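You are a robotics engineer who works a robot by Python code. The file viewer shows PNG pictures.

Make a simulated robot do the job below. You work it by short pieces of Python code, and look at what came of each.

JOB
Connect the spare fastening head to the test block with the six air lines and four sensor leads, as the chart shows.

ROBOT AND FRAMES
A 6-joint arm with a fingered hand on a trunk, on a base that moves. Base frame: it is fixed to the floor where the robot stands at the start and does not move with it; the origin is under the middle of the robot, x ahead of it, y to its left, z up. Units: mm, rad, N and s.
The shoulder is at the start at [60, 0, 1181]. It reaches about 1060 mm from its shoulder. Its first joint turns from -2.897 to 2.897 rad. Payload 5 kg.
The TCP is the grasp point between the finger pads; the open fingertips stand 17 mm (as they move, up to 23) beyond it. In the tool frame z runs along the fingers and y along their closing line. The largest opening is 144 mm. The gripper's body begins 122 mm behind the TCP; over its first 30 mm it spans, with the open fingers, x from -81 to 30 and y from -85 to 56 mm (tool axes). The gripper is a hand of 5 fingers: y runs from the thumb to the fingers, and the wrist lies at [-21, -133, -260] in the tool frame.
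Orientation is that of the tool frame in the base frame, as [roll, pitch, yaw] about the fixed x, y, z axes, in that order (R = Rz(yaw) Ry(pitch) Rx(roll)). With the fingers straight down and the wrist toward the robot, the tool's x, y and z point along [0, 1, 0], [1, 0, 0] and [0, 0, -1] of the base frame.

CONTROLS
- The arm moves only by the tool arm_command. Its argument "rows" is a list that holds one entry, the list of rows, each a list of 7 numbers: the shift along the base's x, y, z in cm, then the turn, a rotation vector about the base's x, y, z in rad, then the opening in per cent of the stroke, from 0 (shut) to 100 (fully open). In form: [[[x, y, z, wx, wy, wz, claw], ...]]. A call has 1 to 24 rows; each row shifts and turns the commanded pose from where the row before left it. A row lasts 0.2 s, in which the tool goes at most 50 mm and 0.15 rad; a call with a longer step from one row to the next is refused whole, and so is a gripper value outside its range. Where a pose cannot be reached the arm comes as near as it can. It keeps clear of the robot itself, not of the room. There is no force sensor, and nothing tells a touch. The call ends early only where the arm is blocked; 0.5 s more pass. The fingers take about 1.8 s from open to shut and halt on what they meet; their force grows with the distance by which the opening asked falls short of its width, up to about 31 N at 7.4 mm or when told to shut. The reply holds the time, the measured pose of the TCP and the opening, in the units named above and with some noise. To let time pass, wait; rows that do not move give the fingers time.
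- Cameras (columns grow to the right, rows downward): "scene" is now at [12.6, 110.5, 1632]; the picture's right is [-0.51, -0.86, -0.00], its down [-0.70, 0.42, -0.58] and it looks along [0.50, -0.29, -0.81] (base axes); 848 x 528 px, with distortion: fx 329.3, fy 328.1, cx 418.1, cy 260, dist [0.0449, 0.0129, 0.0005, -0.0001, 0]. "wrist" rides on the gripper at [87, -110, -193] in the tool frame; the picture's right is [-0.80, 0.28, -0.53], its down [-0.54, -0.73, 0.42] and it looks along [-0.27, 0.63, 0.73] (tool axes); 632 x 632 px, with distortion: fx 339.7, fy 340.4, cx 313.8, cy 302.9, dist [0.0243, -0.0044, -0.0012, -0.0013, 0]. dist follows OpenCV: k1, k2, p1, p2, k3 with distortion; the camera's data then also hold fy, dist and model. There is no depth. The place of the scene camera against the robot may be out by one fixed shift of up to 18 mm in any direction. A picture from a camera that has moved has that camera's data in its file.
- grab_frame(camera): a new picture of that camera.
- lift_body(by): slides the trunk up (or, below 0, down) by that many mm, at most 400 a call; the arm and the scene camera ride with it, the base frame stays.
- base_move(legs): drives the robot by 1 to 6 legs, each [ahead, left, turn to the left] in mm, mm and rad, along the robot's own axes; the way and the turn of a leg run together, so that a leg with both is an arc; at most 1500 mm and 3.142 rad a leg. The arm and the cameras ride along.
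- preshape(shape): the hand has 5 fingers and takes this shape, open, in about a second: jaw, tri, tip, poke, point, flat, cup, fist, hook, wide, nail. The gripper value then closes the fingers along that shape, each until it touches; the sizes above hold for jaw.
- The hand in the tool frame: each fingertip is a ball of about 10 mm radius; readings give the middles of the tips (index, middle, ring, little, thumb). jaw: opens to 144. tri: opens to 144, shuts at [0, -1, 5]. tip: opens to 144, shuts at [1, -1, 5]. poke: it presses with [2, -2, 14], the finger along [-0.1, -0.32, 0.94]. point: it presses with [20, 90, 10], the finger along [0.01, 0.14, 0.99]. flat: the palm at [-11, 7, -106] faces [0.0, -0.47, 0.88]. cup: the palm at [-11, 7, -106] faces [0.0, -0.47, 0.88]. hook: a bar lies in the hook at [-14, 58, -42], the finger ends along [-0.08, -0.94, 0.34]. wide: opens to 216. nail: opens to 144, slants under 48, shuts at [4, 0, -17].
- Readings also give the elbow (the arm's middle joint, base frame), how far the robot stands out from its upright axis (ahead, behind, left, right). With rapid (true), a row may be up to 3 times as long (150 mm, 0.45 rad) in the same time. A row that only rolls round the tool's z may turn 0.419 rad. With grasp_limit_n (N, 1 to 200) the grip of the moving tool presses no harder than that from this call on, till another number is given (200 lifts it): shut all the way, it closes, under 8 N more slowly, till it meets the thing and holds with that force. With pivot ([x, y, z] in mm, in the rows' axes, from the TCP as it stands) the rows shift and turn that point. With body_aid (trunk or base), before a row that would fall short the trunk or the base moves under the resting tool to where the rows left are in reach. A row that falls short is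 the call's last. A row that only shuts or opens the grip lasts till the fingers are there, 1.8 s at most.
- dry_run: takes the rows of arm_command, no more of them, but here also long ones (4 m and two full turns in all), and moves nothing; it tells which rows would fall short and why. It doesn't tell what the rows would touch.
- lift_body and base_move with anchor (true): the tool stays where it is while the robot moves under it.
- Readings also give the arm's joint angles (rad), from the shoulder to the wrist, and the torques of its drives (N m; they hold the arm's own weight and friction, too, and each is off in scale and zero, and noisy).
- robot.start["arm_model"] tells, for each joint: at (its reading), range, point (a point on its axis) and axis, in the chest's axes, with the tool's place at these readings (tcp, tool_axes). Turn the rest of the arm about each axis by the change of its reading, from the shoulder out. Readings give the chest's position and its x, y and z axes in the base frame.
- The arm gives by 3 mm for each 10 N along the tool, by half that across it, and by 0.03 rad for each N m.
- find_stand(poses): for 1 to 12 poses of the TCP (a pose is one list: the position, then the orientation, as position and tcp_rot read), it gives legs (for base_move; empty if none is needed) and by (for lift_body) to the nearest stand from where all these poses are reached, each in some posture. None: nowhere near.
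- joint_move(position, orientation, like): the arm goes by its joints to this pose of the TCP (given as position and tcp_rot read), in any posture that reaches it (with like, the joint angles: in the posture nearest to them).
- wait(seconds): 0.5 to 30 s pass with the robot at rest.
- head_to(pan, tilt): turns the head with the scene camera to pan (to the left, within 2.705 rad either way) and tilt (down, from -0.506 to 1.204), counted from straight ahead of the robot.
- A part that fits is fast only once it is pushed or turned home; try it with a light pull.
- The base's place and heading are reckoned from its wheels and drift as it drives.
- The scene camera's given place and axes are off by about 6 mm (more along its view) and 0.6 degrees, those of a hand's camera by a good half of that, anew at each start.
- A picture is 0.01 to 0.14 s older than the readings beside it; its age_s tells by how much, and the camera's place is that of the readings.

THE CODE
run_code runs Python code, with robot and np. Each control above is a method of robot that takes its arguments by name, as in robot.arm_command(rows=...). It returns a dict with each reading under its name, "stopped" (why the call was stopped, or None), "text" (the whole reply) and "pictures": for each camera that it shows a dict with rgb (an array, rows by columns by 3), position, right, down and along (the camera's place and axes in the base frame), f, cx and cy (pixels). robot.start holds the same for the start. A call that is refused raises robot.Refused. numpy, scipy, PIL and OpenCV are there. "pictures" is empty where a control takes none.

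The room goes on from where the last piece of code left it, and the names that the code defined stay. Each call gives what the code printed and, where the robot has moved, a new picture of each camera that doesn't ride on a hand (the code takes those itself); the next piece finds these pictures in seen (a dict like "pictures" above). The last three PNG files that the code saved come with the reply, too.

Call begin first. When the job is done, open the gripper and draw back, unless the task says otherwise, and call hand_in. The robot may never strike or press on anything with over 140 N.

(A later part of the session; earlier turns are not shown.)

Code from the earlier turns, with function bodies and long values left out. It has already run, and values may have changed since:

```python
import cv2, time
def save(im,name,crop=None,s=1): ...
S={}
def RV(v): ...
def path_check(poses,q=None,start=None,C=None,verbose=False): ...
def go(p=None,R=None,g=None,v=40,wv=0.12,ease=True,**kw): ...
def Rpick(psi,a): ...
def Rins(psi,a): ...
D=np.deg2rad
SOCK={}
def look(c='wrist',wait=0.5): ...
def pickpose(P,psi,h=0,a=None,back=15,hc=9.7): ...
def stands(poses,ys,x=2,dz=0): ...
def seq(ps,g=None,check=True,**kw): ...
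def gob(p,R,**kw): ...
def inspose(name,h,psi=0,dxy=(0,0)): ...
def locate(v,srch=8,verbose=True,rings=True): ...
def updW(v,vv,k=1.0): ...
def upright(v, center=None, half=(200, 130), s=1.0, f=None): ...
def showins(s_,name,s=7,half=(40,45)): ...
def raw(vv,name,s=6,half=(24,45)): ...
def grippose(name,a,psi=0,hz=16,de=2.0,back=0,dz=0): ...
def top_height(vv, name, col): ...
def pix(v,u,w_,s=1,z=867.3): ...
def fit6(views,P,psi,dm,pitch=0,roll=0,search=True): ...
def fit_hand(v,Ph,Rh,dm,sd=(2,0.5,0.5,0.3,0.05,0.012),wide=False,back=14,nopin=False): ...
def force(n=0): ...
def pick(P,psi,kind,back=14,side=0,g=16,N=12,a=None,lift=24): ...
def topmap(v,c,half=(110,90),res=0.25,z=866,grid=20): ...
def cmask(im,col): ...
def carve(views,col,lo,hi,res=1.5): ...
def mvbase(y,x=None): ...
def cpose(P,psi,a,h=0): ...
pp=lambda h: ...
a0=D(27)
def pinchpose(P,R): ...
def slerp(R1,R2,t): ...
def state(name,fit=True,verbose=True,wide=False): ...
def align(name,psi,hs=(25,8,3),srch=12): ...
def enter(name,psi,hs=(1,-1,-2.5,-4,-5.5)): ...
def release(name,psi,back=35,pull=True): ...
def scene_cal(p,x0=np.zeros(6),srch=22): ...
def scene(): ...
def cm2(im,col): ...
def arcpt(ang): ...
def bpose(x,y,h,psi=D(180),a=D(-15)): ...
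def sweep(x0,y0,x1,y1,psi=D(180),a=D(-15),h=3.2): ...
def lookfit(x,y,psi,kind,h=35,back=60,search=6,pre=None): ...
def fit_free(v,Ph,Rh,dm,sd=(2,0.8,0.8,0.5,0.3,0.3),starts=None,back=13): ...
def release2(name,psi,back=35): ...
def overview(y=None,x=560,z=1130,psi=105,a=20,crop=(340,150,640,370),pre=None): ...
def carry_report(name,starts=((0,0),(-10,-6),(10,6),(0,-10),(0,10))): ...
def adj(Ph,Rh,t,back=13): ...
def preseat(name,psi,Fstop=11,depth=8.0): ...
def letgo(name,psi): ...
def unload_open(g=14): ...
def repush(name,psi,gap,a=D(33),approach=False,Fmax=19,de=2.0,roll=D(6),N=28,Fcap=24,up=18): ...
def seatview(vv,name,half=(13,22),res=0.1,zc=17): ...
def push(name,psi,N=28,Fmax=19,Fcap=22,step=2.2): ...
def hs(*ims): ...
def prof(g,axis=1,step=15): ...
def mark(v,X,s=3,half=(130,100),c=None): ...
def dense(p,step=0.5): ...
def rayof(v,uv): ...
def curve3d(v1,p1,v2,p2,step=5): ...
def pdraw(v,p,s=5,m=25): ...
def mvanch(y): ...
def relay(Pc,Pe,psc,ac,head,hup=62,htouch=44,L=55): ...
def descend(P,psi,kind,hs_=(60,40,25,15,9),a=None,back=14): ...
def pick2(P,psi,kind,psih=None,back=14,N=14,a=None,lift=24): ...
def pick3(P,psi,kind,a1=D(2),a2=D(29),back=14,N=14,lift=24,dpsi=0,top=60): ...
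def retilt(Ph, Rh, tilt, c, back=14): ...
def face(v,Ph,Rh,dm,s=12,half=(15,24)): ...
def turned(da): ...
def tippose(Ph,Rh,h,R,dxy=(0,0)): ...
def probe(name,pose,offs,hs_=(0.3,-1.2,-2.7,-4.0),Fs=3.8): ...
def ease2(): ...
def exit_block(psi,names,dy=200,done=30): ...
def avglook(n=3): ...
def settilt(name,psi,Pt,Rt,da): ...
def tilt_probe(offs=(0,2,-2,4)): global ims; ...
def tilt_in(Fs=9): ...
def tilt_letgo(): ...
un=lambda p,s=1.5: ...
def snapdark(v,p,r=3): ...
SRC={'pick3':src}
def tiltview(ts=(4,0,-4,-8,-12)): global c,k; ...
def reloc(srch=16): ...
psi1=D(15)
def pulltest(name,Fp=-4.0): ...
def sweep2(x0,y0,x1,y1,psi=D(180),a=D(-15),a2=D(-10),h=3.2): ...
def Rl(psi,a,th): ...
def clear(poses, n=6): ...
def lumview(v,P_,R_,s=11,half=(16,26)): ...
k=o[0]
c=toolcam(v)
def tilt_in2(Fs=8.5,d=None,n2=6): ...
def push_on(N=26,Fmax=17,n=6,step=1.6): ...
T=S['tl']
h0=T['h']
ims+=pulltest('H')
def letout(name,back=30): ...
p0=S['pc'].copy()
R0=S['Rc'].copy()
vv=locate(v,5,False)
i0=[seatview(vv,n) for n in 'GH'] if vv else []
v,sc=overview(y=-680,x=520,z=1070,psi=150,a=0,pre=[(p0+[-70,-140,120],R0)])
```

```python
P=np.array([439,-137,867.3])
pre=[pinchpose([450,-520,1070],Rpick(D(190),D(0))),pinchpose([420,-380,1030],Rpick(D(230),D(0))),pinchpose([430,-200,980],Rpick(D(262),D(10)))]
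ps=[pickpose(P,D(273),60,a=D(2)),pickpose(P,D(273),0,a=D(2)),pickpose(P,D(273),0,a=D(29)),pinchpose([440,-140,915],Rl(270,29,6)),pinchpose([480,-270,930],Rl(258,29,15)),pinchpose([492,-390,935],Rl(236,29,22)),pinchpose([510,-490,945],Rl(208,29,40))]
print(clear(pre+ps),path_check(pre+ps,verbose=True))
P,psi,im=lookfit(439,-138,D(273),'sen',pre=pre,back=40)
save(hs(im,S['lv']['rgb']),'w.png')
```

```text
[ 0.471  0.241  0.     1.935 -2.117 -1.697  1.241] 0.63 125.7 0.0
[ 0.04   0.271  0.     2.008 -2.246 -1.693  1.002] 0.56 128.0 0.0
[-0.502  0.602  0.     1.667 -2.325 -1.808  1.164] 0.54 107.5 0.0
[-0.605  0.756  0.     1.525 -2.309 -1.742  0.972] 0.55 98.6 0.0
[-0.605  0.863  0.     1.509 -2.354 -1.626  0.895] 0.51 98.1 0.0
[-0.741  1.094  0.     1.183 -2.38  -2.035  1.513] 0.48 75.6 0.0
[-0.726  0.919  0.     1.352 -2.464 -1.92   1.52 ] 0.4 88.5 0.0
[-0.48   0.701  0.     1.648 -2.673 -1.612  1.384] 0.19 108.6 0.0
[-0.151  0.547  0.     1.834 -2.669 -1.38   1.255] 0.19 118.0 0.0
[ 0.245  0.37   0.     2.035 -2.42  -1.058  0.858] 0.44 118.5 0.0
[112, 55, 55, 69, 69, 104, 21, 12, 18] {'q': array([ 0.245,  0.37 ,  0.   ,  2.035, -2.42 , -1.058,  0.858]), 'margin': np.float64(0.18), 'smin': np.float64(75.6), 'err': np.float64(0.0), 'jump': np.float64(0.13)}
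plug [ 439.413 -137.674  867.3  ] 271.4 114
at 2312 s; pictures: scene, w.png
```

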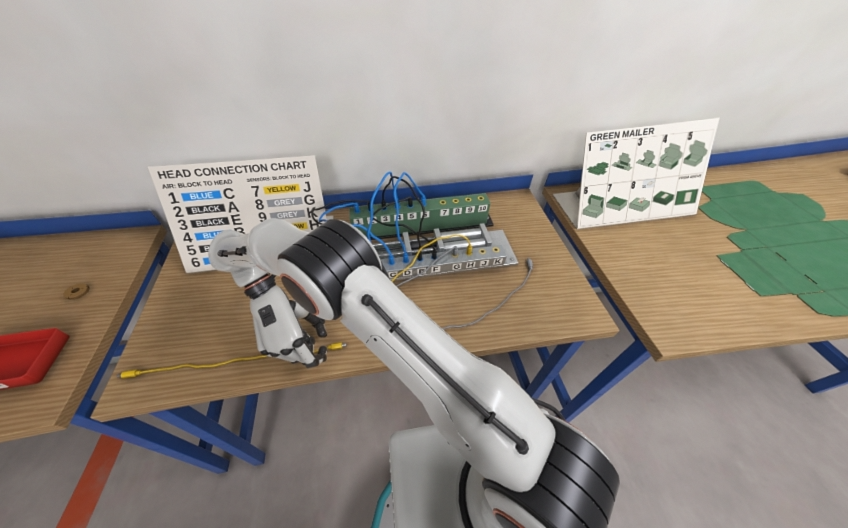

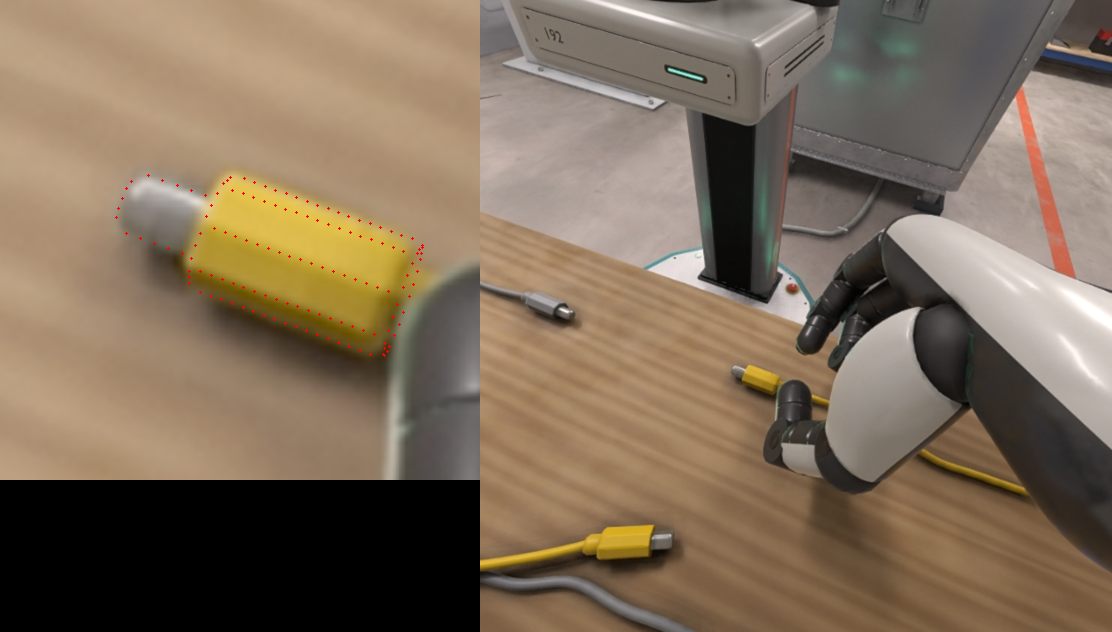

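```python
ok=pick3(P,psi,'sen',a1=D(8),a2=D(32),back=15,N=20);print(ok)
```

```text
h 8 [ 0.7  1.2 -0.3] [-0.1 -0.1  0.5] [ 439.7 -136.4  867.3] 272.2 108
 h 4 [-0.3  1.2  0.3] [-0.3  0.2  0. ] [ 438.6 -137.8  867.3] 272.0 116
 h 2 [ 0.7 -0.5 -0.4] [ 0.   0.1 -0.1] [ 439.2 -138.4  867.3] 272.4 123
 h 0.7 [ 0.1  1.3 -0.2] [ 0.2  0.2 -0.3] [ 438.7 -136.3  867.3] 272.1 124
 h -0.6 [1.  0.5 0.3] [ 0.6 -0.3  3.8] [ 439.1 -138.8  867.3] 272.5 125
 shut 10.3 [  4.8  13.  -16.7] [  2.7 -17.8 -17.3] [-0.5  0.   2.7]
  a 16 9.6 [ 0.3  1.4 -0.1] [-0.1 -0.   1.1]
  a 24 9.6 [ 0.3  1.7 -0.3] [-0.6 -0.1  0.9]
  a 32 9.7 [-0.6  1.1 -0.3] [-1.4 -0.3  0.6]
 flat [ 437.707 -138.679  867.3  ] 266.34688711845394 109.41175738307302
 table fit [-0.033  0.175 -0.045  1.487 -1.323  0.31 ] 132 [16.874  0.127 -5.599] [0.858 0.085 0.507]
 lifted 6.9 [  5.8  11.7 -16.1] [  2.9 -15.8 -17.7] [ 0.122  0.718 -0.53  -5.08   3.231  0.507] 115
True
at 2332 s; pictures: scene, a.png
```

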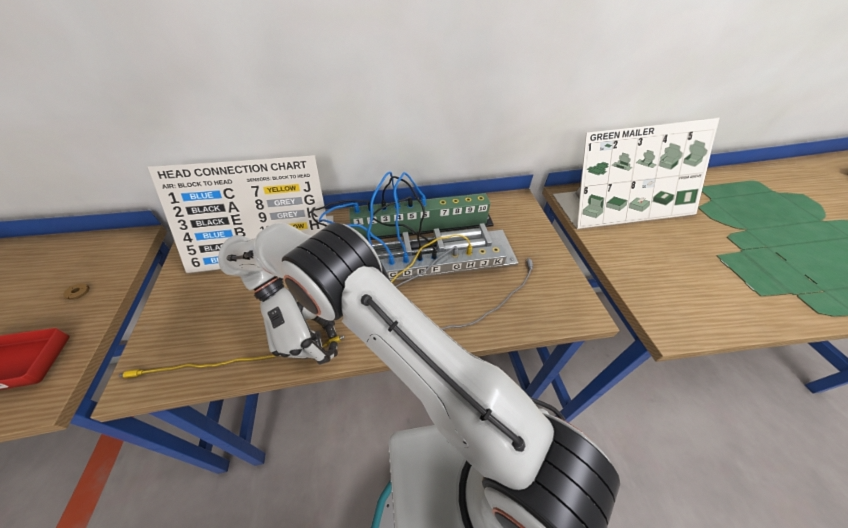

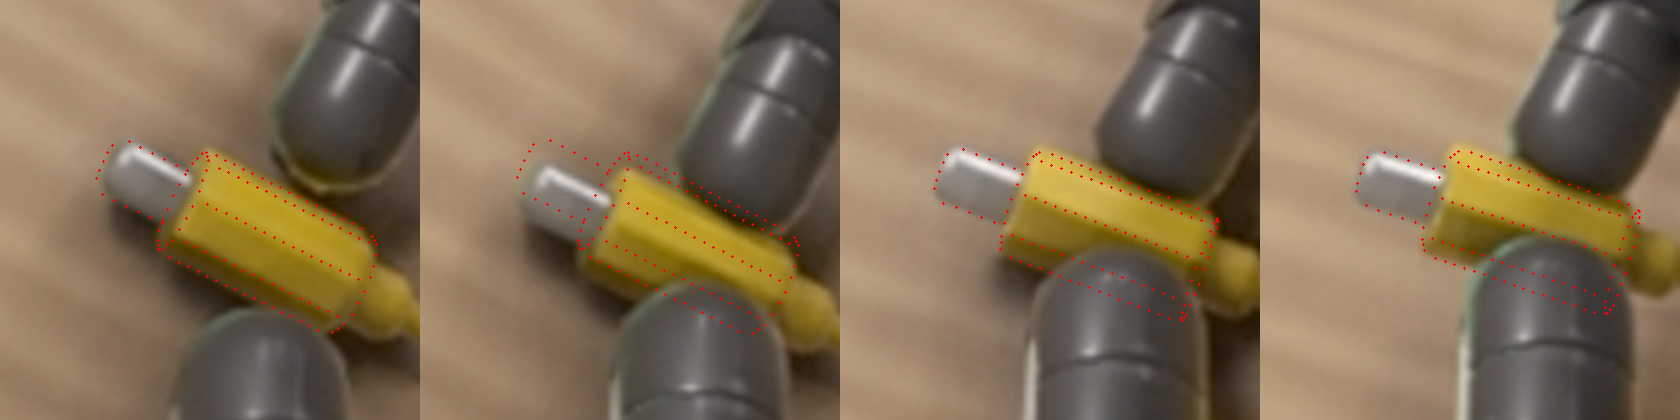

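```python
S['Ph0'],S['Rh0']=S['Ph'],S['Rh']
ps=[pinchpose([445,-145,915],Rl(270,31,6)),pinchpose([485,-270,930],Rl(258,31,16)),pinchpose([492,-390,935],Rl(236,31,23))]
seq(ps,v=15);sc1=scene();o=carry_report('J');print(o[0][0],o[0][2],o[0][3][:,0])
ps=[pinchpose([505,-480,945],Rl(208,30,40)),pinchpose([545,-535,960],RV([0,0,D(12)])@Rl(188,29,68)),inspose('J',35,psi1,(-45,-8))]
print(clear([(S['pc'],S['Rc'])]+ps),path_check(ps))
```

```text
6.5 [  4.7  11.8 -15.6   4.1 -15.9 -18.7]
(0, 0) [-0.1 -0.2 -0.3  4.1 -2.7 -1.1] 136.9
(-10, -6) [  0.   -0.1  -0.2   3.5 -10.6   2.6] 135.1
(10, 6) [-0.  -0.2 -0.3  4.  -2.7 -1. ] 136.9
(0, -10) [-0.1 -0.2 -0.3  4.  -2.7 -1.1] 136.7
(0, 10) [-0.1 -0.2 -0.3  4.  -2.6 -1. ] 136.9
136.92680088341626 [16.465 -0.326 -4.694] [0.853 0.089 0.515]
[16, 76, 73] {'q': array([ 0.67 ,  0.611,  0.   ,  1.896, -1.553, -1.465, -0.157]), 'margin': np.float64(0.2), 'smin': np.float64(112.7), 'err': np.float64(0.0), 'jump': np.float64(0.16)}
at 2339 s; pictures: scene, a.png
```

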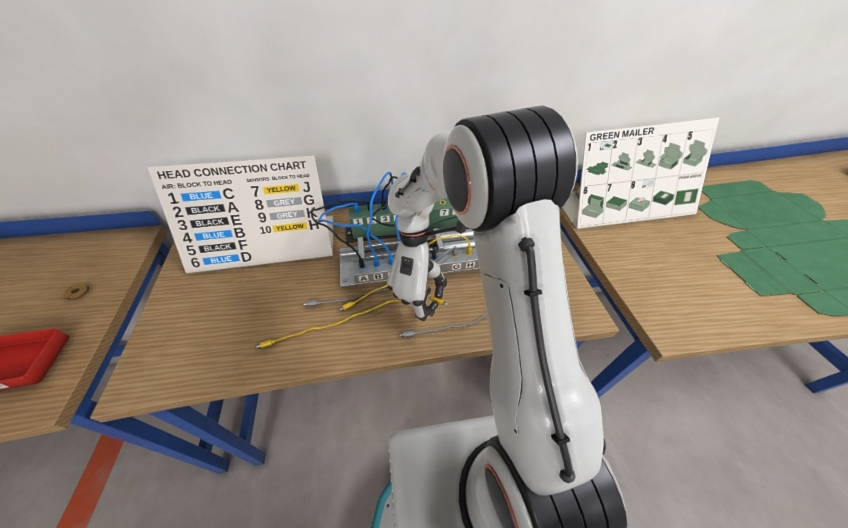

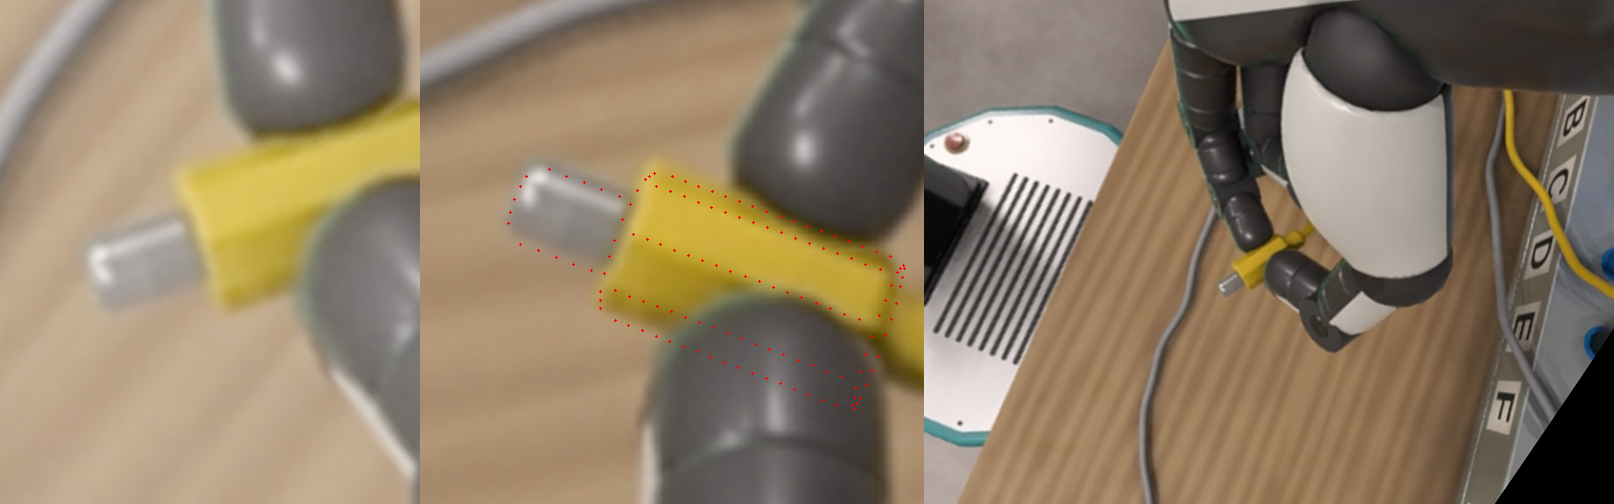

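```python
S['Ph'],S['Rh']=o[0][2],o[0][3]
ps=[pinchpose([500,-480,945],Rl(208,30,40)),pinchpose([535,-540,955],RV([0,0,D(12)])@Rl(188,29,68)),inspose('J',28,psi1,(-50,-8)),inspose('J',25,psi1,(-10,-4))]
seq(ps,v=15,wv=0.08)
v=tiltview(ts=(10,5,0,-5));sc=scene();save(hs(lumview(v,k[2],k[3],s=10),upright(v,s=1.3,half=(240,200))[0],cv2.resize(sc['rgb'][170:370,230:560],None,fx=2.6,fy=2.6,interpolation=cv2.INTER_CUBIC)),'w.png')
```

```text
4.2 [  5.9  12.5 -16.5   5.4 -14.4 -18.4]
(0, 0) [ 1.6  0.6 -1.1 -6.8 -6.3  0.9] 126.1
(-6, 2) [ 1.5  0.6 -1.  -6.9 -5.5  0.7] 126.9
(-12, 4) [  2.    0.6  -1.   -7.1 -11.6   3.5] 122.8
(6, -2) [ 1.6  0.7 -0.9 -7.2 -6.7  1.1] 126.1
fit tilt 6.5
10 [17.6 -0.5 -3.4] [0.872 0.106 0.477] 28.7
5 [18.  -1.1 -4.4] [0.91  0.065 0.41 ] 24.2
0 [18.4 -1.7 -5.4] [0.94  0.024 0.339] 19.8
-5 [18.7 -2.3 -6.4] [ 0.964 -0.018  0.266] 15.4
at 2350 s; pictures: scene, a.png, w.png
```

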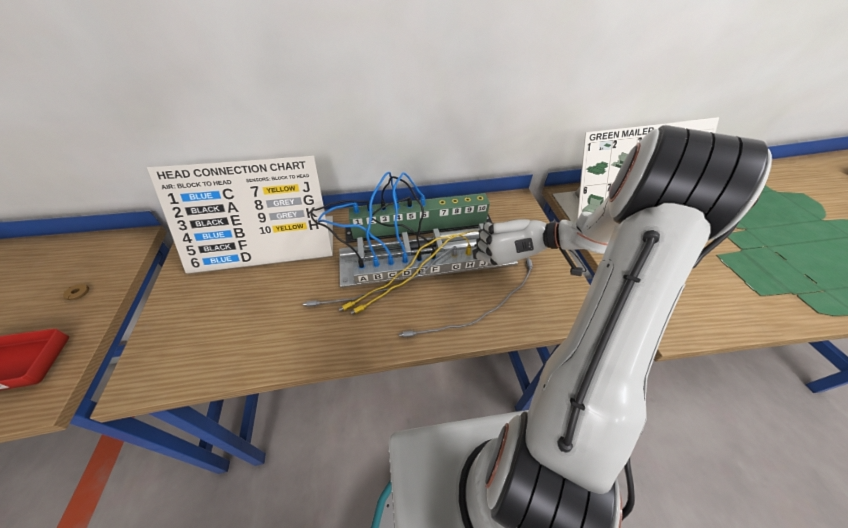

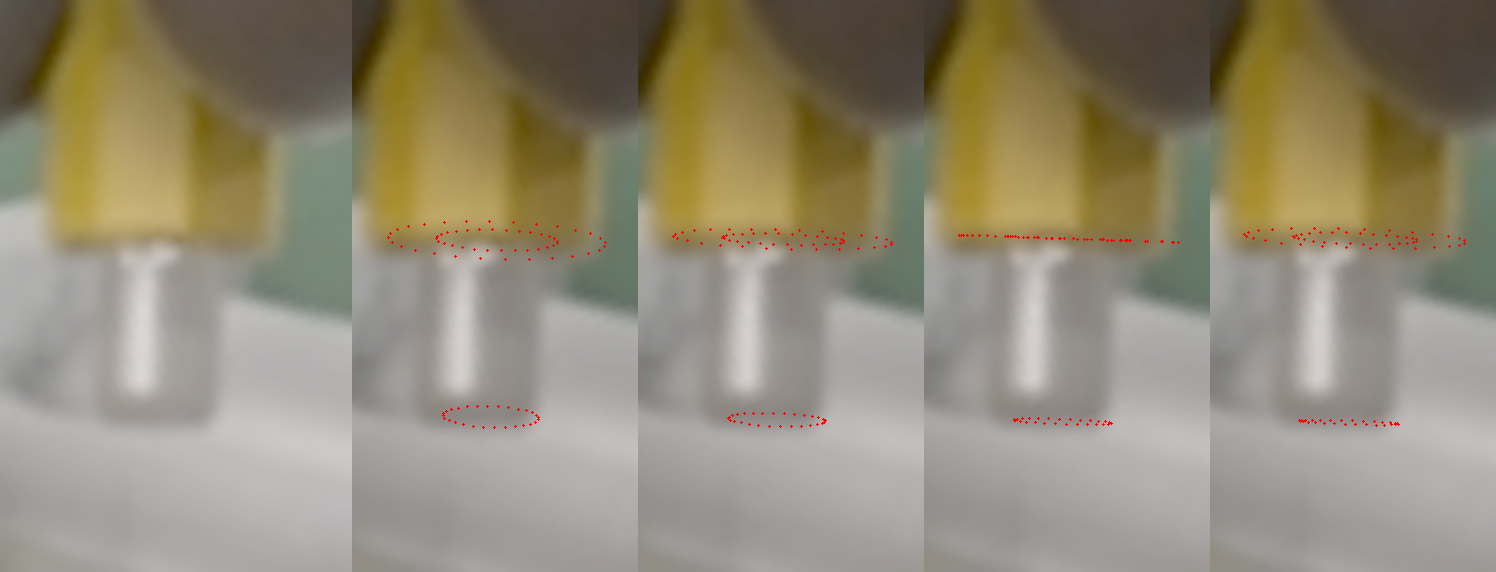

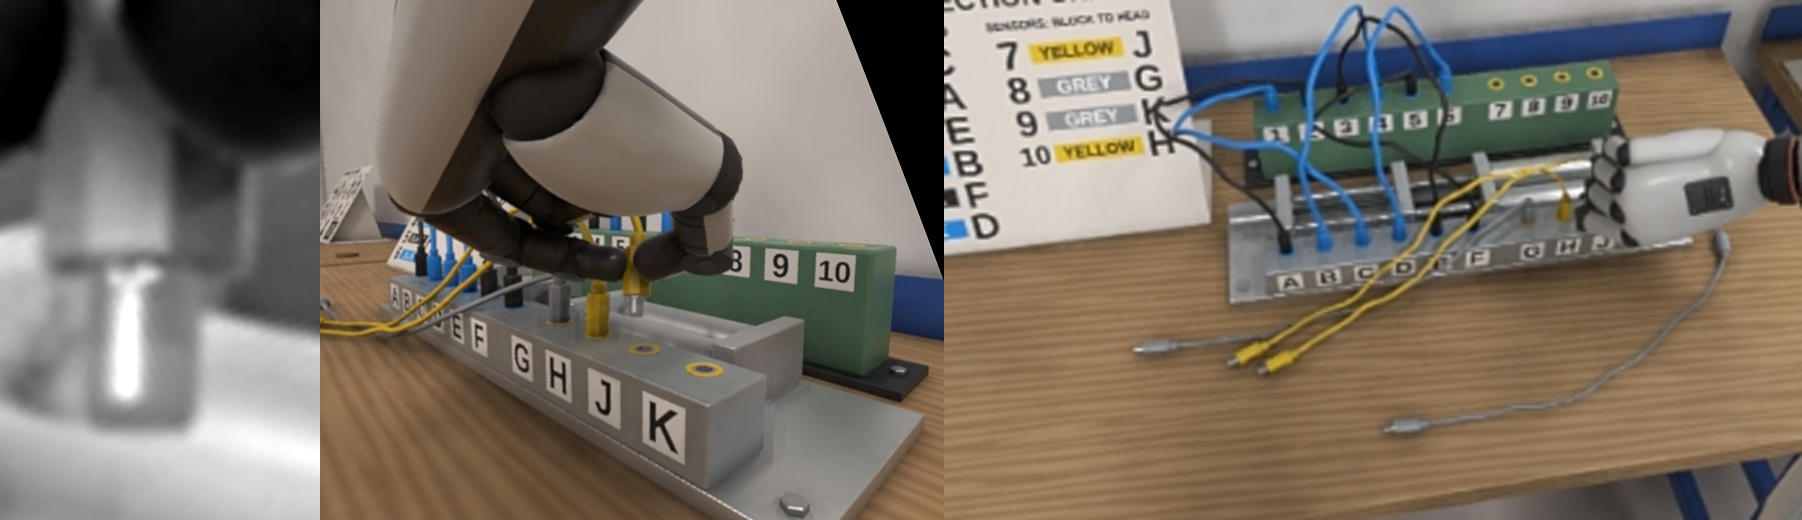

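```python
Pt,Rt=retilt(k[2],k[3],D(-2.5),c);Pt=Pt+[0,1.1,0];print(Pt,Rt[:,0])
i0=face(v,Pt,Rt,S['dm'],s=8,half=(13,26))
reloc();S['t0']=None;settilt('J',psi1,Pt,Rt,D(4));gob(*S['tl']['tp'](0,22),v=8)
ims=tilt_probe(offs=(0,2,4,-2));save(hs(i0,*ims),'a.png');print(S['tl']['d'],S['tl']['h'])
```

```text
[18.542 -0.906 -5.9  ] [0.953 0.003 0.303]
 loc 9 10 G H J K rK [-1.261  0.076 -0.106  0.503  0.985  1.258] res 0.05
tip [ 0.5  1.2 14.8] tilt [-4.  -0.8] F [0. 0. 0.] w 4.2
tip [-0.2 -0.5  4.1] tilt [-3.7 -0.9] F [0. 0. 0.] w 4.2
tip [ 0.3 -0.2  2.5] tilt [-3.7 -0.9] F [0. 0. 0.] w 4.2
[ 492.047 -725.788  928.184]
[0. 0.] 0.3 tip [0.3 0.  1. ] tilt [-3.9 -1.3] F [ 0.1  0.2 -0. ] w 4.4
[0. 0.] -1.2 tip [ 0.7  0.9 -0.9] tilt [-3.9 -1.3] F [ 1.6  1.4 -0.1] w 4.3
[0. 0.] -2.7 tip [ 0.1  0.9 -2.1] tilt [-3.8 -1.3] F [1.9 1.1 2.4] w 3.6
[0. 0.] -4.0 tip [-0.1  0.9 -2.9] tilt [-3.8 -1.3] F [2.2 1.4 3.3] w 3.6
[0. 0.] -4.0
at 2361 s; pictures: scene, a.png
```

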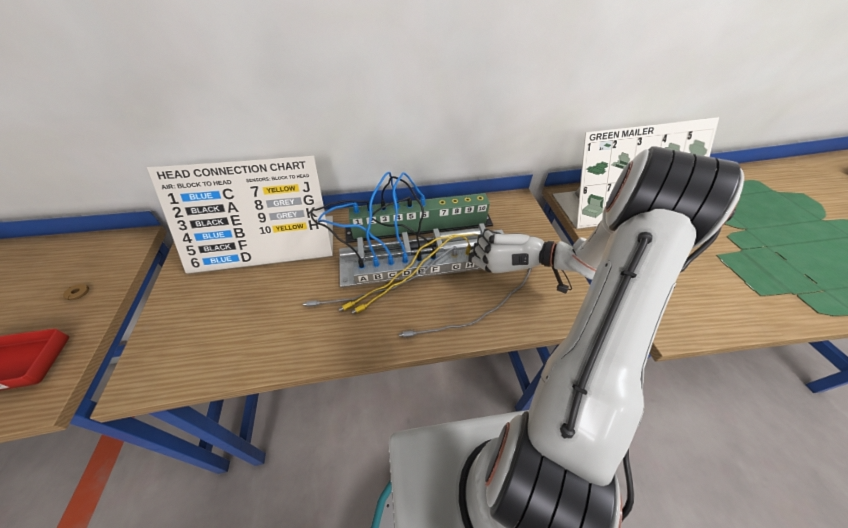

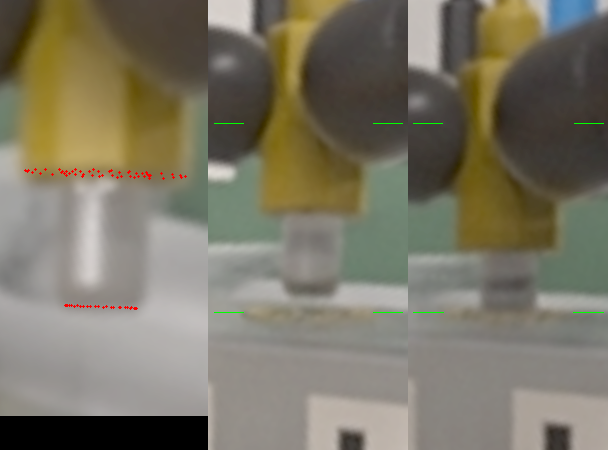

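```python
ims=tilt_in2();save(hs(*ims),'a.png')
```

```text
2 -4.5 tip [ 0.5  1.1 -3.3] tilt [-1.9 -0.8] F [2.9 1.5 3.6] w 3.6
4 -5.0 tip [ 0.8  1.3 -3.7] tilt [ 0.1 -0.3] F [3.  1.7 3.8] w 3.5
-6.5 [0. 0.] tip [ 0.7  1.3 -4.9] tilt [ 0.1 -0.3] F [3.  1.6 3.3] w 3.5
-8.0 [0. 0.] tip [ 0.7  1.2 -5.7] tilt [ 0.1 -0.3] F [3.2 2.4 5.7] w 3.5
-9.5 [0. 0.] tip [ 0.8  1.2 -6.9] tilt [ 0.  -0.3] F [1.1 2.7 8.6] w 3.5
at 2366 s; pictures: scene, a.png
```

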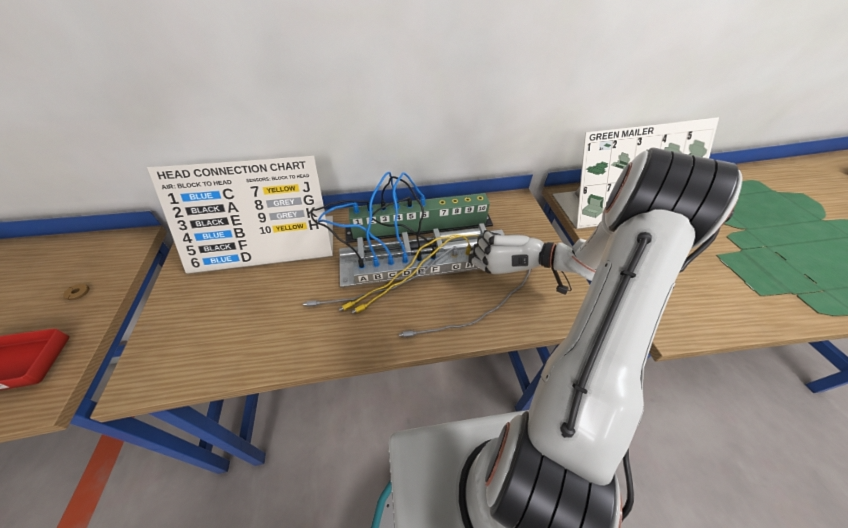

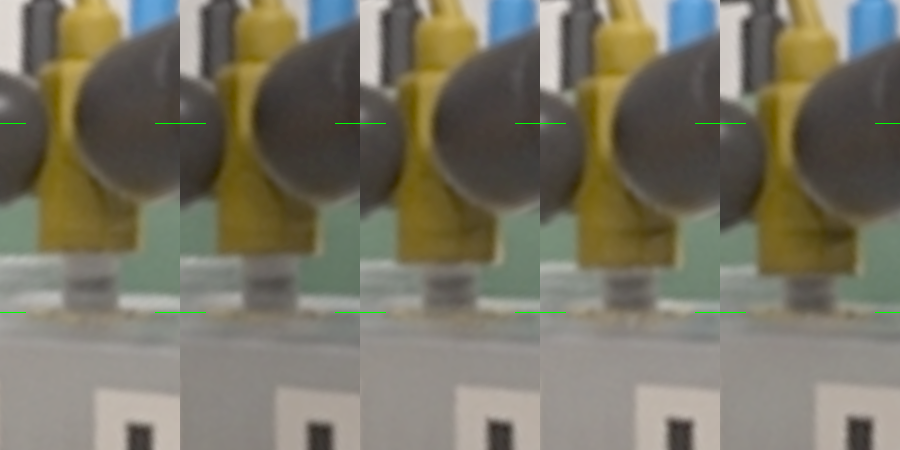

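```python
S['tl']['d']=np.array([0.6,0.9]);ims=push_on(N=24,Fmax=17.5,n=8);save(hs(*ims),'a.png')
```

```text
-11.1 tip [ 0.8  1.  -7.8] tilt [-0.  -0.4] F [0.2 0.7 9.5] w 3.9
-12.7 tip [ 0.9  1.1 -8.7] tilt [ 0.  -0.4] F [-0.2  0.5 12.1] w 4.4
-14.3 tip [  0.7   1.  -11. ] tilt [-0.  -0.4] F [-0.3 -0.   9.4] w 4.4
-15.9 tip [  0.4   0.9 -12.7] tilt [ 0.  -0.4] F [ 1.4 -0.1  9.3] w 4.4
-17.5 tip [  0.5   0.8 -13. ] tilt [ 0.  -0.4] F [-0.1  0.5 12.7] w 4.4
-19.1 tip [  0.4   0.7 -13.4] tilt [ 0.1 -0.4] F [-0.2  1.9 16.3] w 4.5
-20.7 tip [  0.3   0.5 -13.8] tilt [ 0.1 -0.4] F [-1.1  1.5 18.2] w 4.5
at 2373 s; pictures: scene, a.png
```

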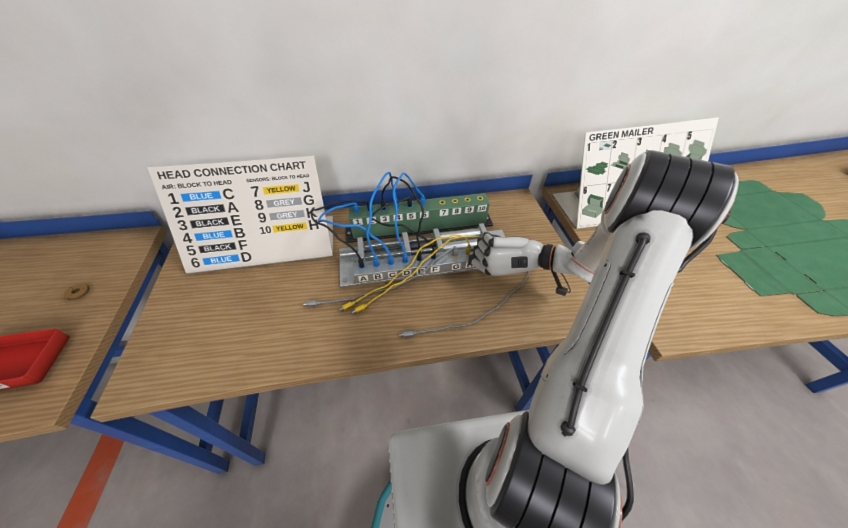

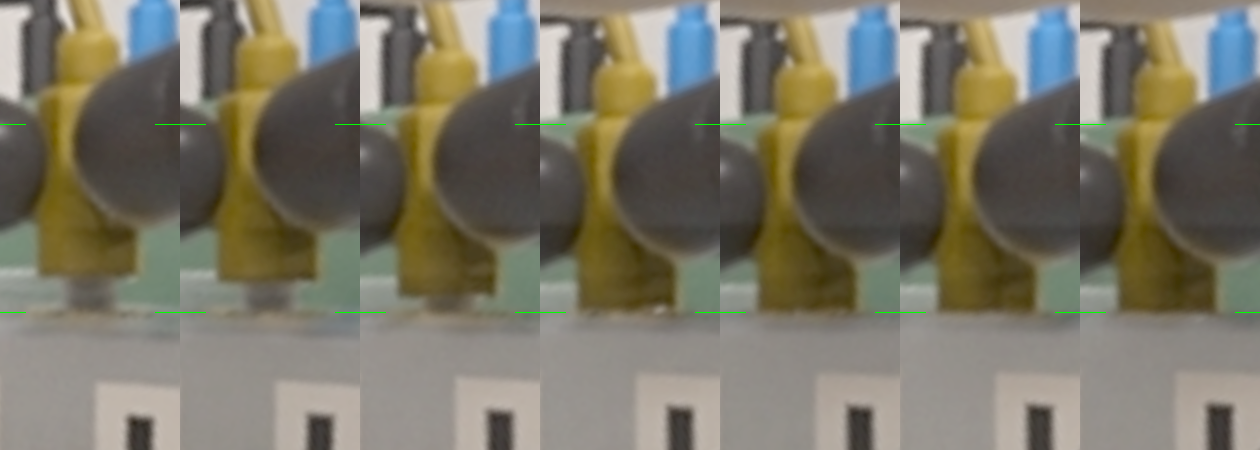

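```python
def finish(name):
    T=S['tl'];h0=T['h'];e=np.array([np.cos(psi1),np.sin(psi1),0])
    S['rp']=dict(gp=lambda back=0,dz=0:(lambda p,R:(p-back*e,R))(*T['tp'](T['da'],h0+dz,T['d'])),dz=0,dxy=np.zeros(2),F=T['F'])
    ims=pulltest(name);letout(name);return ims
ims=finish('J')
p0=S['pc'].copy();R0=S['Rc'].copy()
seq([(p0+[-20,-20,8],R0),(p0+[-35,-85,35],R0)],v=12)
v=look();vv=locate(v,5,False);i0=[seatview(vv,n) for n in 'HJ'] if vv else []
v,sc=overview(y=-680,x=500,z=1070,psi=150,a=0,pre=[(p0+[-70,-130,120],R0)])
save(hs(topmap(sc,(560,-270),half=(300,150),res=0.55,grid=40),*ims,*i0),'t.png')
```

```text
pull 5 6.8; pull 7.9 -0.4; pull 8.8 1.1; pull 10.2 -7.5; now -3.8
at 2390 s; pictures: scene, w.png, t.png
```

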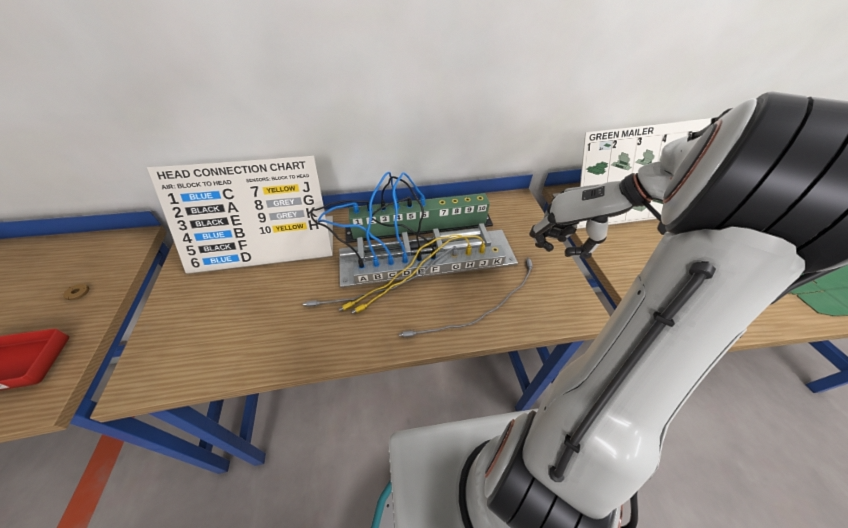

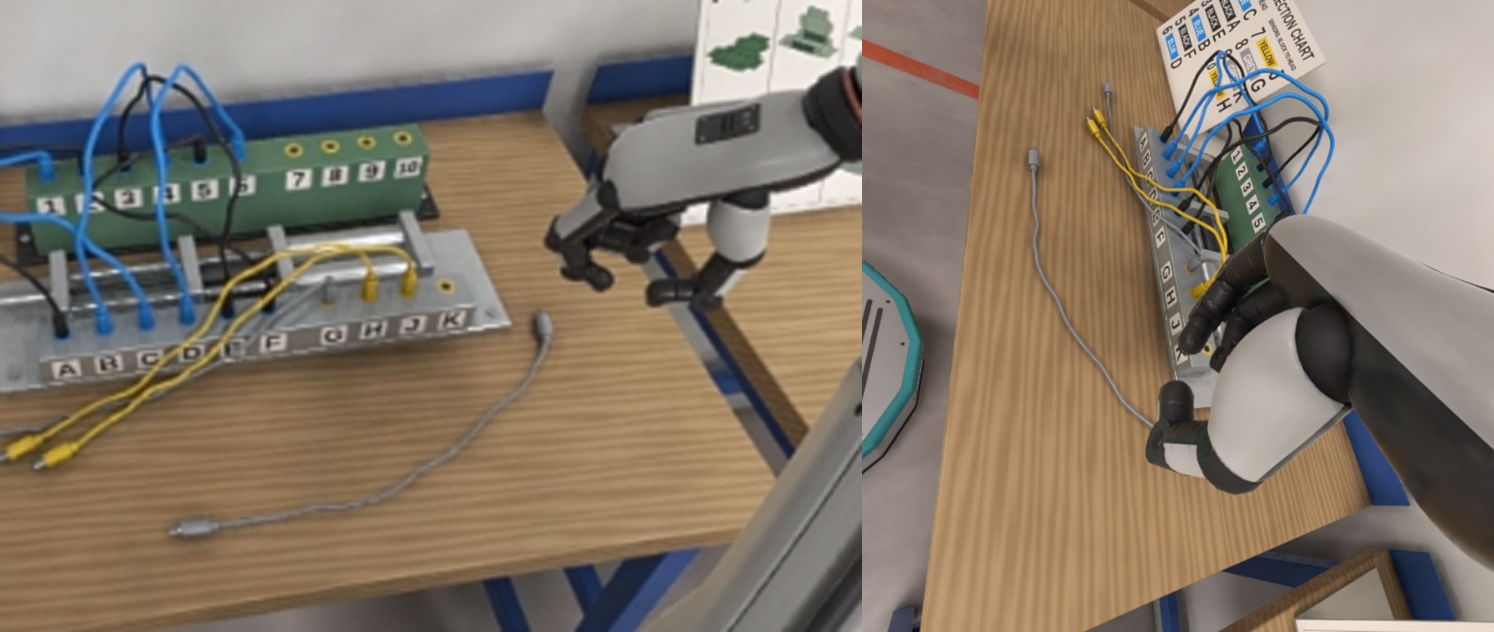

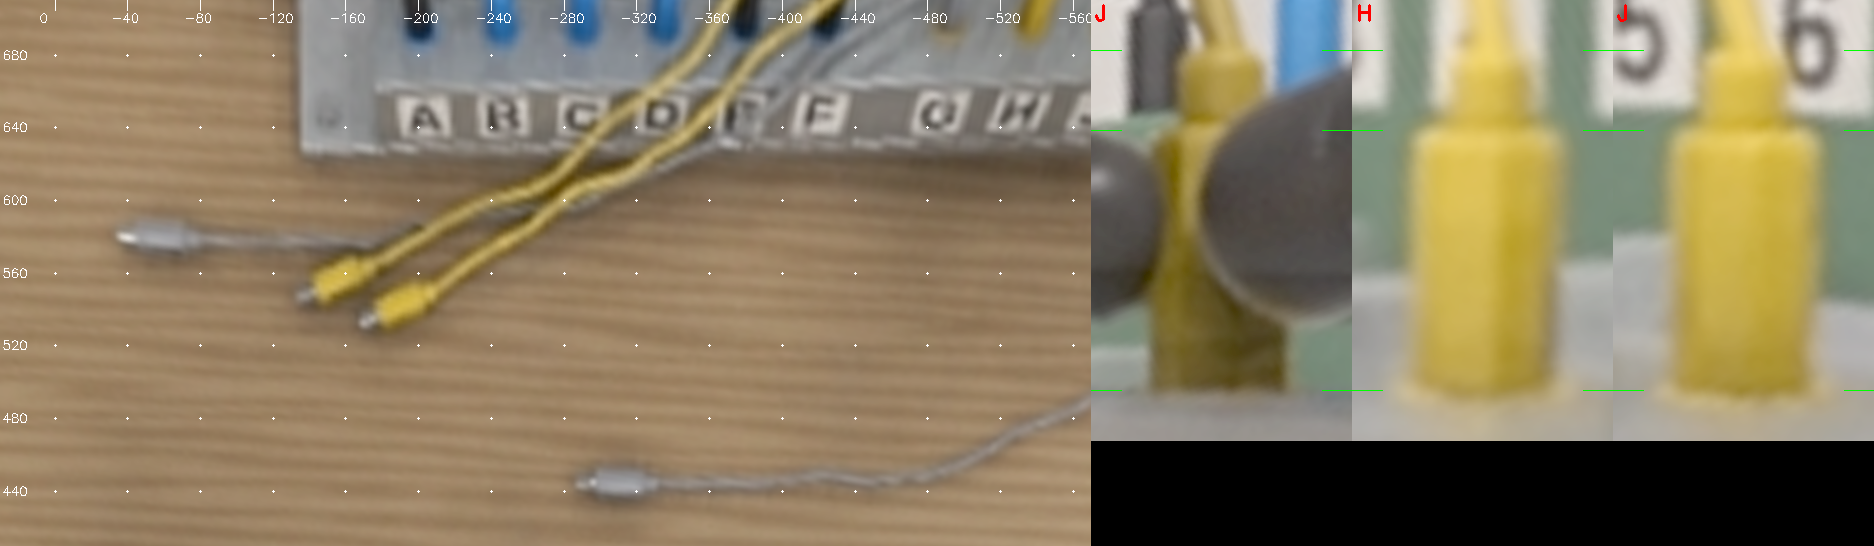

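```python
P=np.array([537,-180,867.3]);ps_=D(113)
pk=[pickpose(P,ps_,60,a=D(8)),pickpose(P,ps_,0,a=D(8)),pickpose(P,ps_,0,a=D(32))]
car=[pinchpose([530,-230,960],Rl(140,29,0)),pinchpose([520,-330,1060],Rl(190,29,30)),pinchpose([560,-450,1160],Rins(psi1,a0)),pinchpose([700,-540,1170],Rins(psi1,a0)),pinchpose([830,-500,1050],Rins(psi1,a0)),pinchpose([844,-477,975],Rins(psi1,a0))]
stands(pk+car,[-130,-230,-330,-430])
```

```text
-130 [(0.36, 69), (0.38, 64), (0.64, 108), (0.89, 114), (0.69, 103), (0.77, 94), (0.27, 10), None, None] None
-230 [(0.27, 52), (0.29, 53), (0.49, 97), (0.72, 121), (0.69, 114), (0.75, 115), (0.87, 75), (0.57, 39), (0.55, 38)] [ 0.609  1.357  0.     0.581 -1.386 -1.734  0.485]
-330 [(0.25, 37), (0.27, 46), (0.42, 85), (0.62, 119), (0.7, 121), (0.5, 129), (1.08, 99), (1.04, 79), (0.94, 78)] [ 0.491  1.116  0.     1.039 -1.383 -1.518  0.215]
-430 [(0.31, 23), (0.33, 39), (0.42, 76), (0.59, 109), (0.68, 122), (0.32, 133), (0.88, 113), (1.2, 95), (1.06, 94)] [ 0.356  0.995  0.     1.274 -1.329 -1.357  0.06 ]
at 2390 s; pictures: none, as the robot has not moved
```

```python
seq([pinchpose([470,-560,1070],Rpick(D(140),D(15)))],v=30)
r=mvbase(-330);print(r['stopped'],S['r']['robot x, y, heading'],S['p'],S['pc'])
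seq([pinchpose([480,-360,1010],Rpick(D(120),D(22)))],v=30);v=look();vv=locate(v,16)
if vv: updW(v,vv)
print(SOCK['G'],SOCK['7'])
P,psi,im=lookfit(537,-180,D(113),'sen',h=45,back=30,search=10)
save(hs(im,S['lv']['rgb'],topmap(S['lv'],(560,-200),half=(90,70),res=0.25)),'w.png')
```

```text
[-2.3, -326.1, -0.003]
None [-2.3, -326.1, -0.003] [ 462.  -455.2 1053.1] [ 462.  -455.2 1053.1]
 loc 1 2 A B H [ 0.755 -1.227 -0.5    0.123 -0.814 -2.136] res 0.17
[ 658.724 -477.     910.959] [ 843.713 -474.959  960.959]
plug [ 535.836 -177.191  867.3  ] 113.9 119
at 2400 s; pictures: scene, w.png
```

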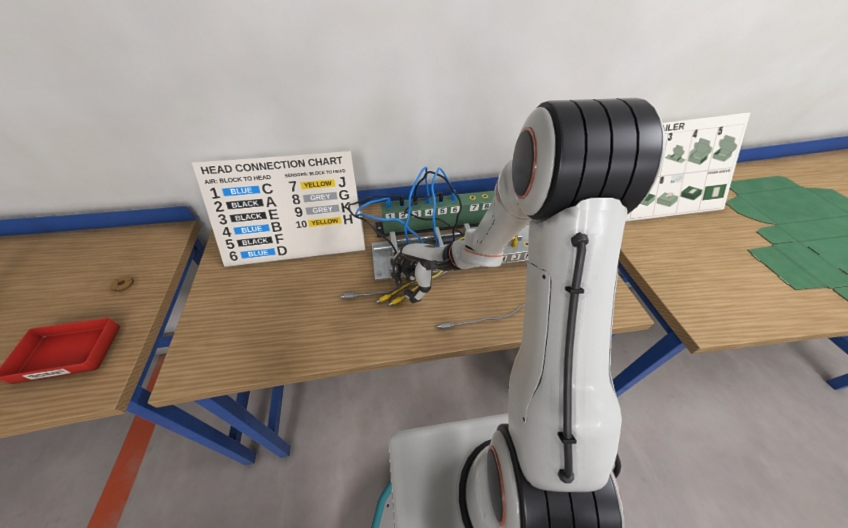

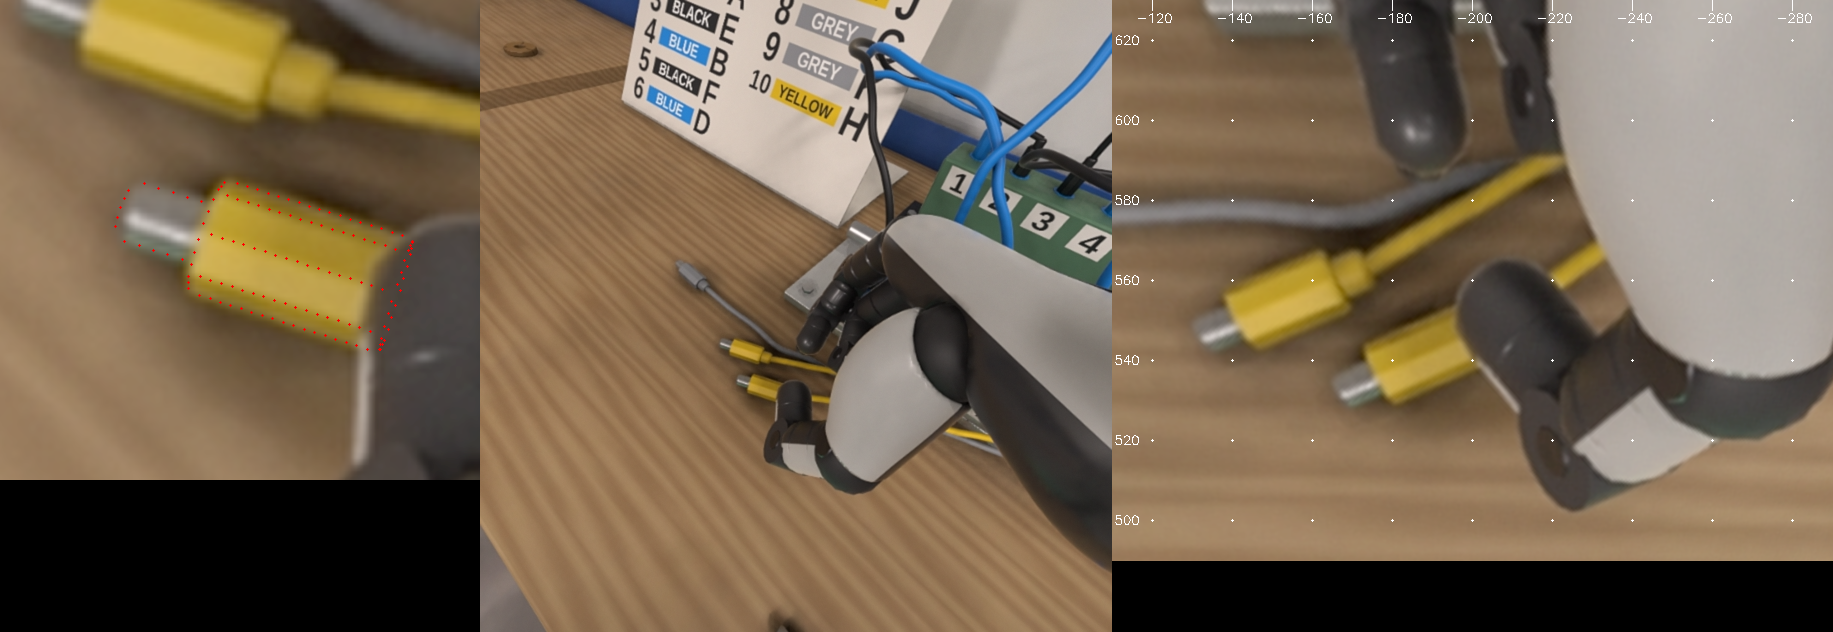

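```python
src=SRC['pick3'].replace('def pick3(','def pick4(').replace('dpsi=0,top=60):','dpsi=0,top=60,side=0,g=16):').replace("c=P-back*np.array([np.cos(psi),np.sin(psi),0]);","c=P-back*np.array([np.cos(psi),np.sin(psi),0])+side*np.array([np.sin(psi),-np.cos(psi),0]);").replace('gob(*pp(top),g=16,','gob(*pp(top),g=g,')
SRC['pick4']=src;exec(src)
ok=pick4(P,psi,'sen',a1=D(14),a2=D(31),back=14.5,N=15,side=-2.5,g=14,top=45);print(ok)
```

```text
h 8 [-0.2 -0.4 -1.1] [ 0.3  0.2 -0.2] [ 536.2 -176.1  867.3] 113.2 120
 h 4 [-0.2 -0.6 -0.8] [0.7 0.4 0.4] [ 536.5 -175.8  867.3] 113.5 129
 h 2 [-0.8 -0.8 -0.2] [0.7 1.1 1.3] [ 536.  -176.1  867.3] 113.4 127
 h 0.7 [ 0.5 -1.2  0.6] [1.1 0.4 2.3] [ 536.9 -176.7  867.3] 112.9 125
 h -0.6 [ 0.3 -1.8  1.8] [0.3 2.  3. ] [ 536.8 -176.8  867.3] 113.5 131
 shut 10.9 [  5.   14.3 -15.8] [  2.5 -15.8 -18.9] [2.2 0.9 1.7]
  a 20 10.8 [-0.4 -0.3 -0.8] [1.4 0.4 1.2]
  a 25 10.9 [-0.5 -0.9  0.4] [ 0.9 -0.1  2.1]
  a 31 10.9 [ 0.4 -0.9  0.1] [0.3 0.5 3.9]
 flat [ 534.199 -175.744  867.3  ] 108.77422007415679 106.85365610099355
 table fit [-0.109 -0.133 -0.007 -1.652 -1.201  0.946] 132 [17.139  0.709 -5.369] [0.866 0.072 0.494]
 lifted 8.4 [  4.1  12.7 -15.5] [  3.5 -17.6 -18. ] [ 0.011  1.054 -0.571 -4.246  1.062  0.447] 103
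True
at 2421 s; pictures: scene, a.png
```

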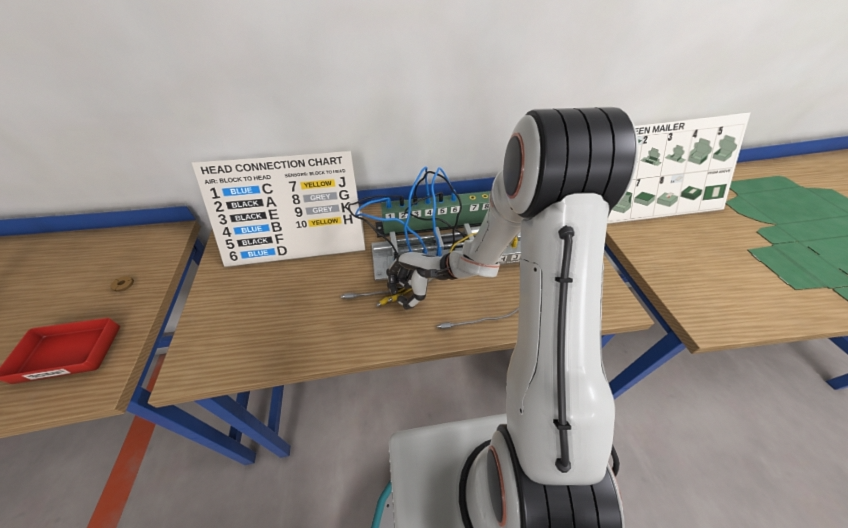

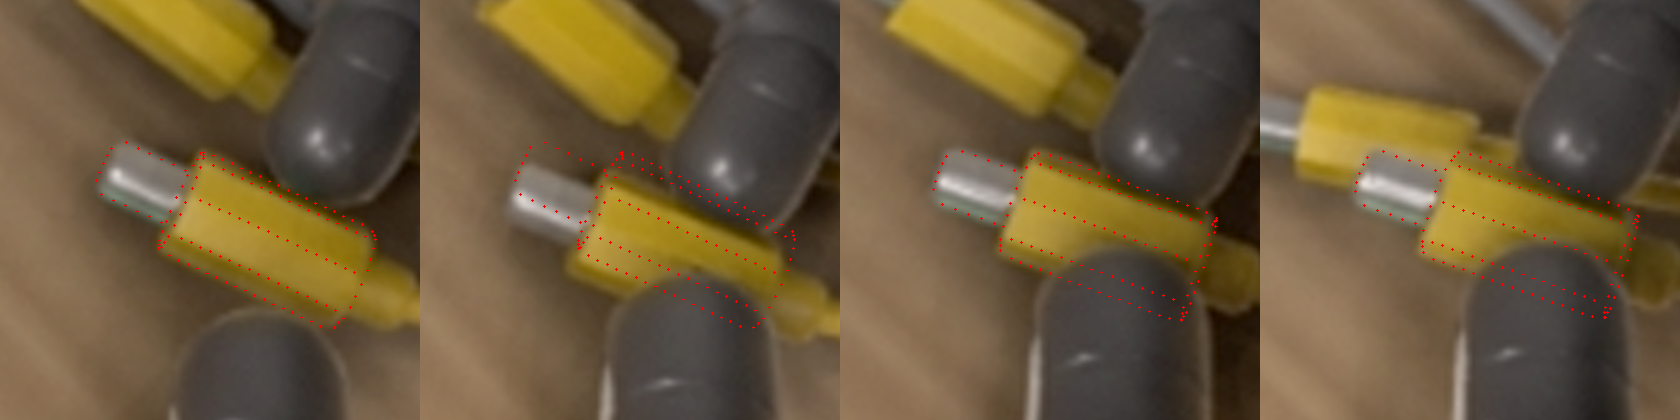

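```python
S['Ph0'],S['Rh0']=S['Ph'],S['Rh']
RI=Rins(psi1,D(27))
car=[pinchpose([520,-215,935],Rl(125,30,0)),pinchpose([490,-270,1000],Rl(160,30,10)),pinchpose([480,-350,1080],Rl(190,29,40)),pinchpose([500,-480,1170],RI),pinchpose([540,-640,1190],RI),pinchpose([680,-680,1220],RI),pinchpose([825,-620,1180],RI),pinchpose([845,-530,1100],RI),inspose('7',45,psi1,(-10,-15))]
print(clear(car),path_check(car,verbose=True))
seq(car[:2],v=15,wv=0.08);sc1=scene();seq(car[2:4],v=18,wv=0.08);v=look();sc=scene()
save(hs(cv2.resize(sc1['rgb'][130:350,330:640],None,fx=2.4,fy=2.4,interpolation=cv2.INTER_CUBIC),cv2.resize(sc['rgb'][130:350,330:640],None,fx=2.4,fy=2.4,interpolation=cv2.INTER_CUBIC),v['rgb'][50:578]),'w.png');print(v['width'],v['tips'][[0,4]].ravel())
```

```text
[ 0.194  0.504  0.     2.122 -1.616 -0.984  1.731] 0.44 103.1 0.0
[ 0.244  0.446  0.     1.94  -1.931 -1.41   1.702] 0.63 127.0 0.0
[ 0.312  0.086  0.     2.065 -2.142 -1.38   1.15 ] 0.5 129.8 0.0
[ 0.888  0.142  0.     2.095 -1.428 -1.883  0.183] 0.47 128.8 0.0
[ 1.007  0.504  0.     1.533 -1.337 -2.153  0.46 ] 0.71 94.0 0.0
[ 0.869  0.858  0.     0.881 -1.221 -2.178  0.805] 0.68 57.2 0.0
[ 0.673  1.093  0.     0.572 -1.325 -1.934  0.808] 0.54 3.5 9.9
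[ 0.559  1.062  0.     0.813 -1.392 -1.703  0.546] 0.78 58.2 0.0
[ 0.506  1.013  0.     1.013 -1.502 -1.57   0.363] 0.98 73.5 0.0
[25, 49, 102, 158, 194, 137, 21, -24] {'q': array([ 0.506,  1.013,  0.   ,  1.013, -1.502, -1.57 ,  0.363]), 'margin': np.float64(0.23), 'smin': np.float64(3.5), 'err': np.float64(9.9), 'jump': np.float64(0.31)}
5.2 [  4.7  12.1 -15.6   2.8 -15.3 -18. ]
at 2432 s; pictures: scene
```

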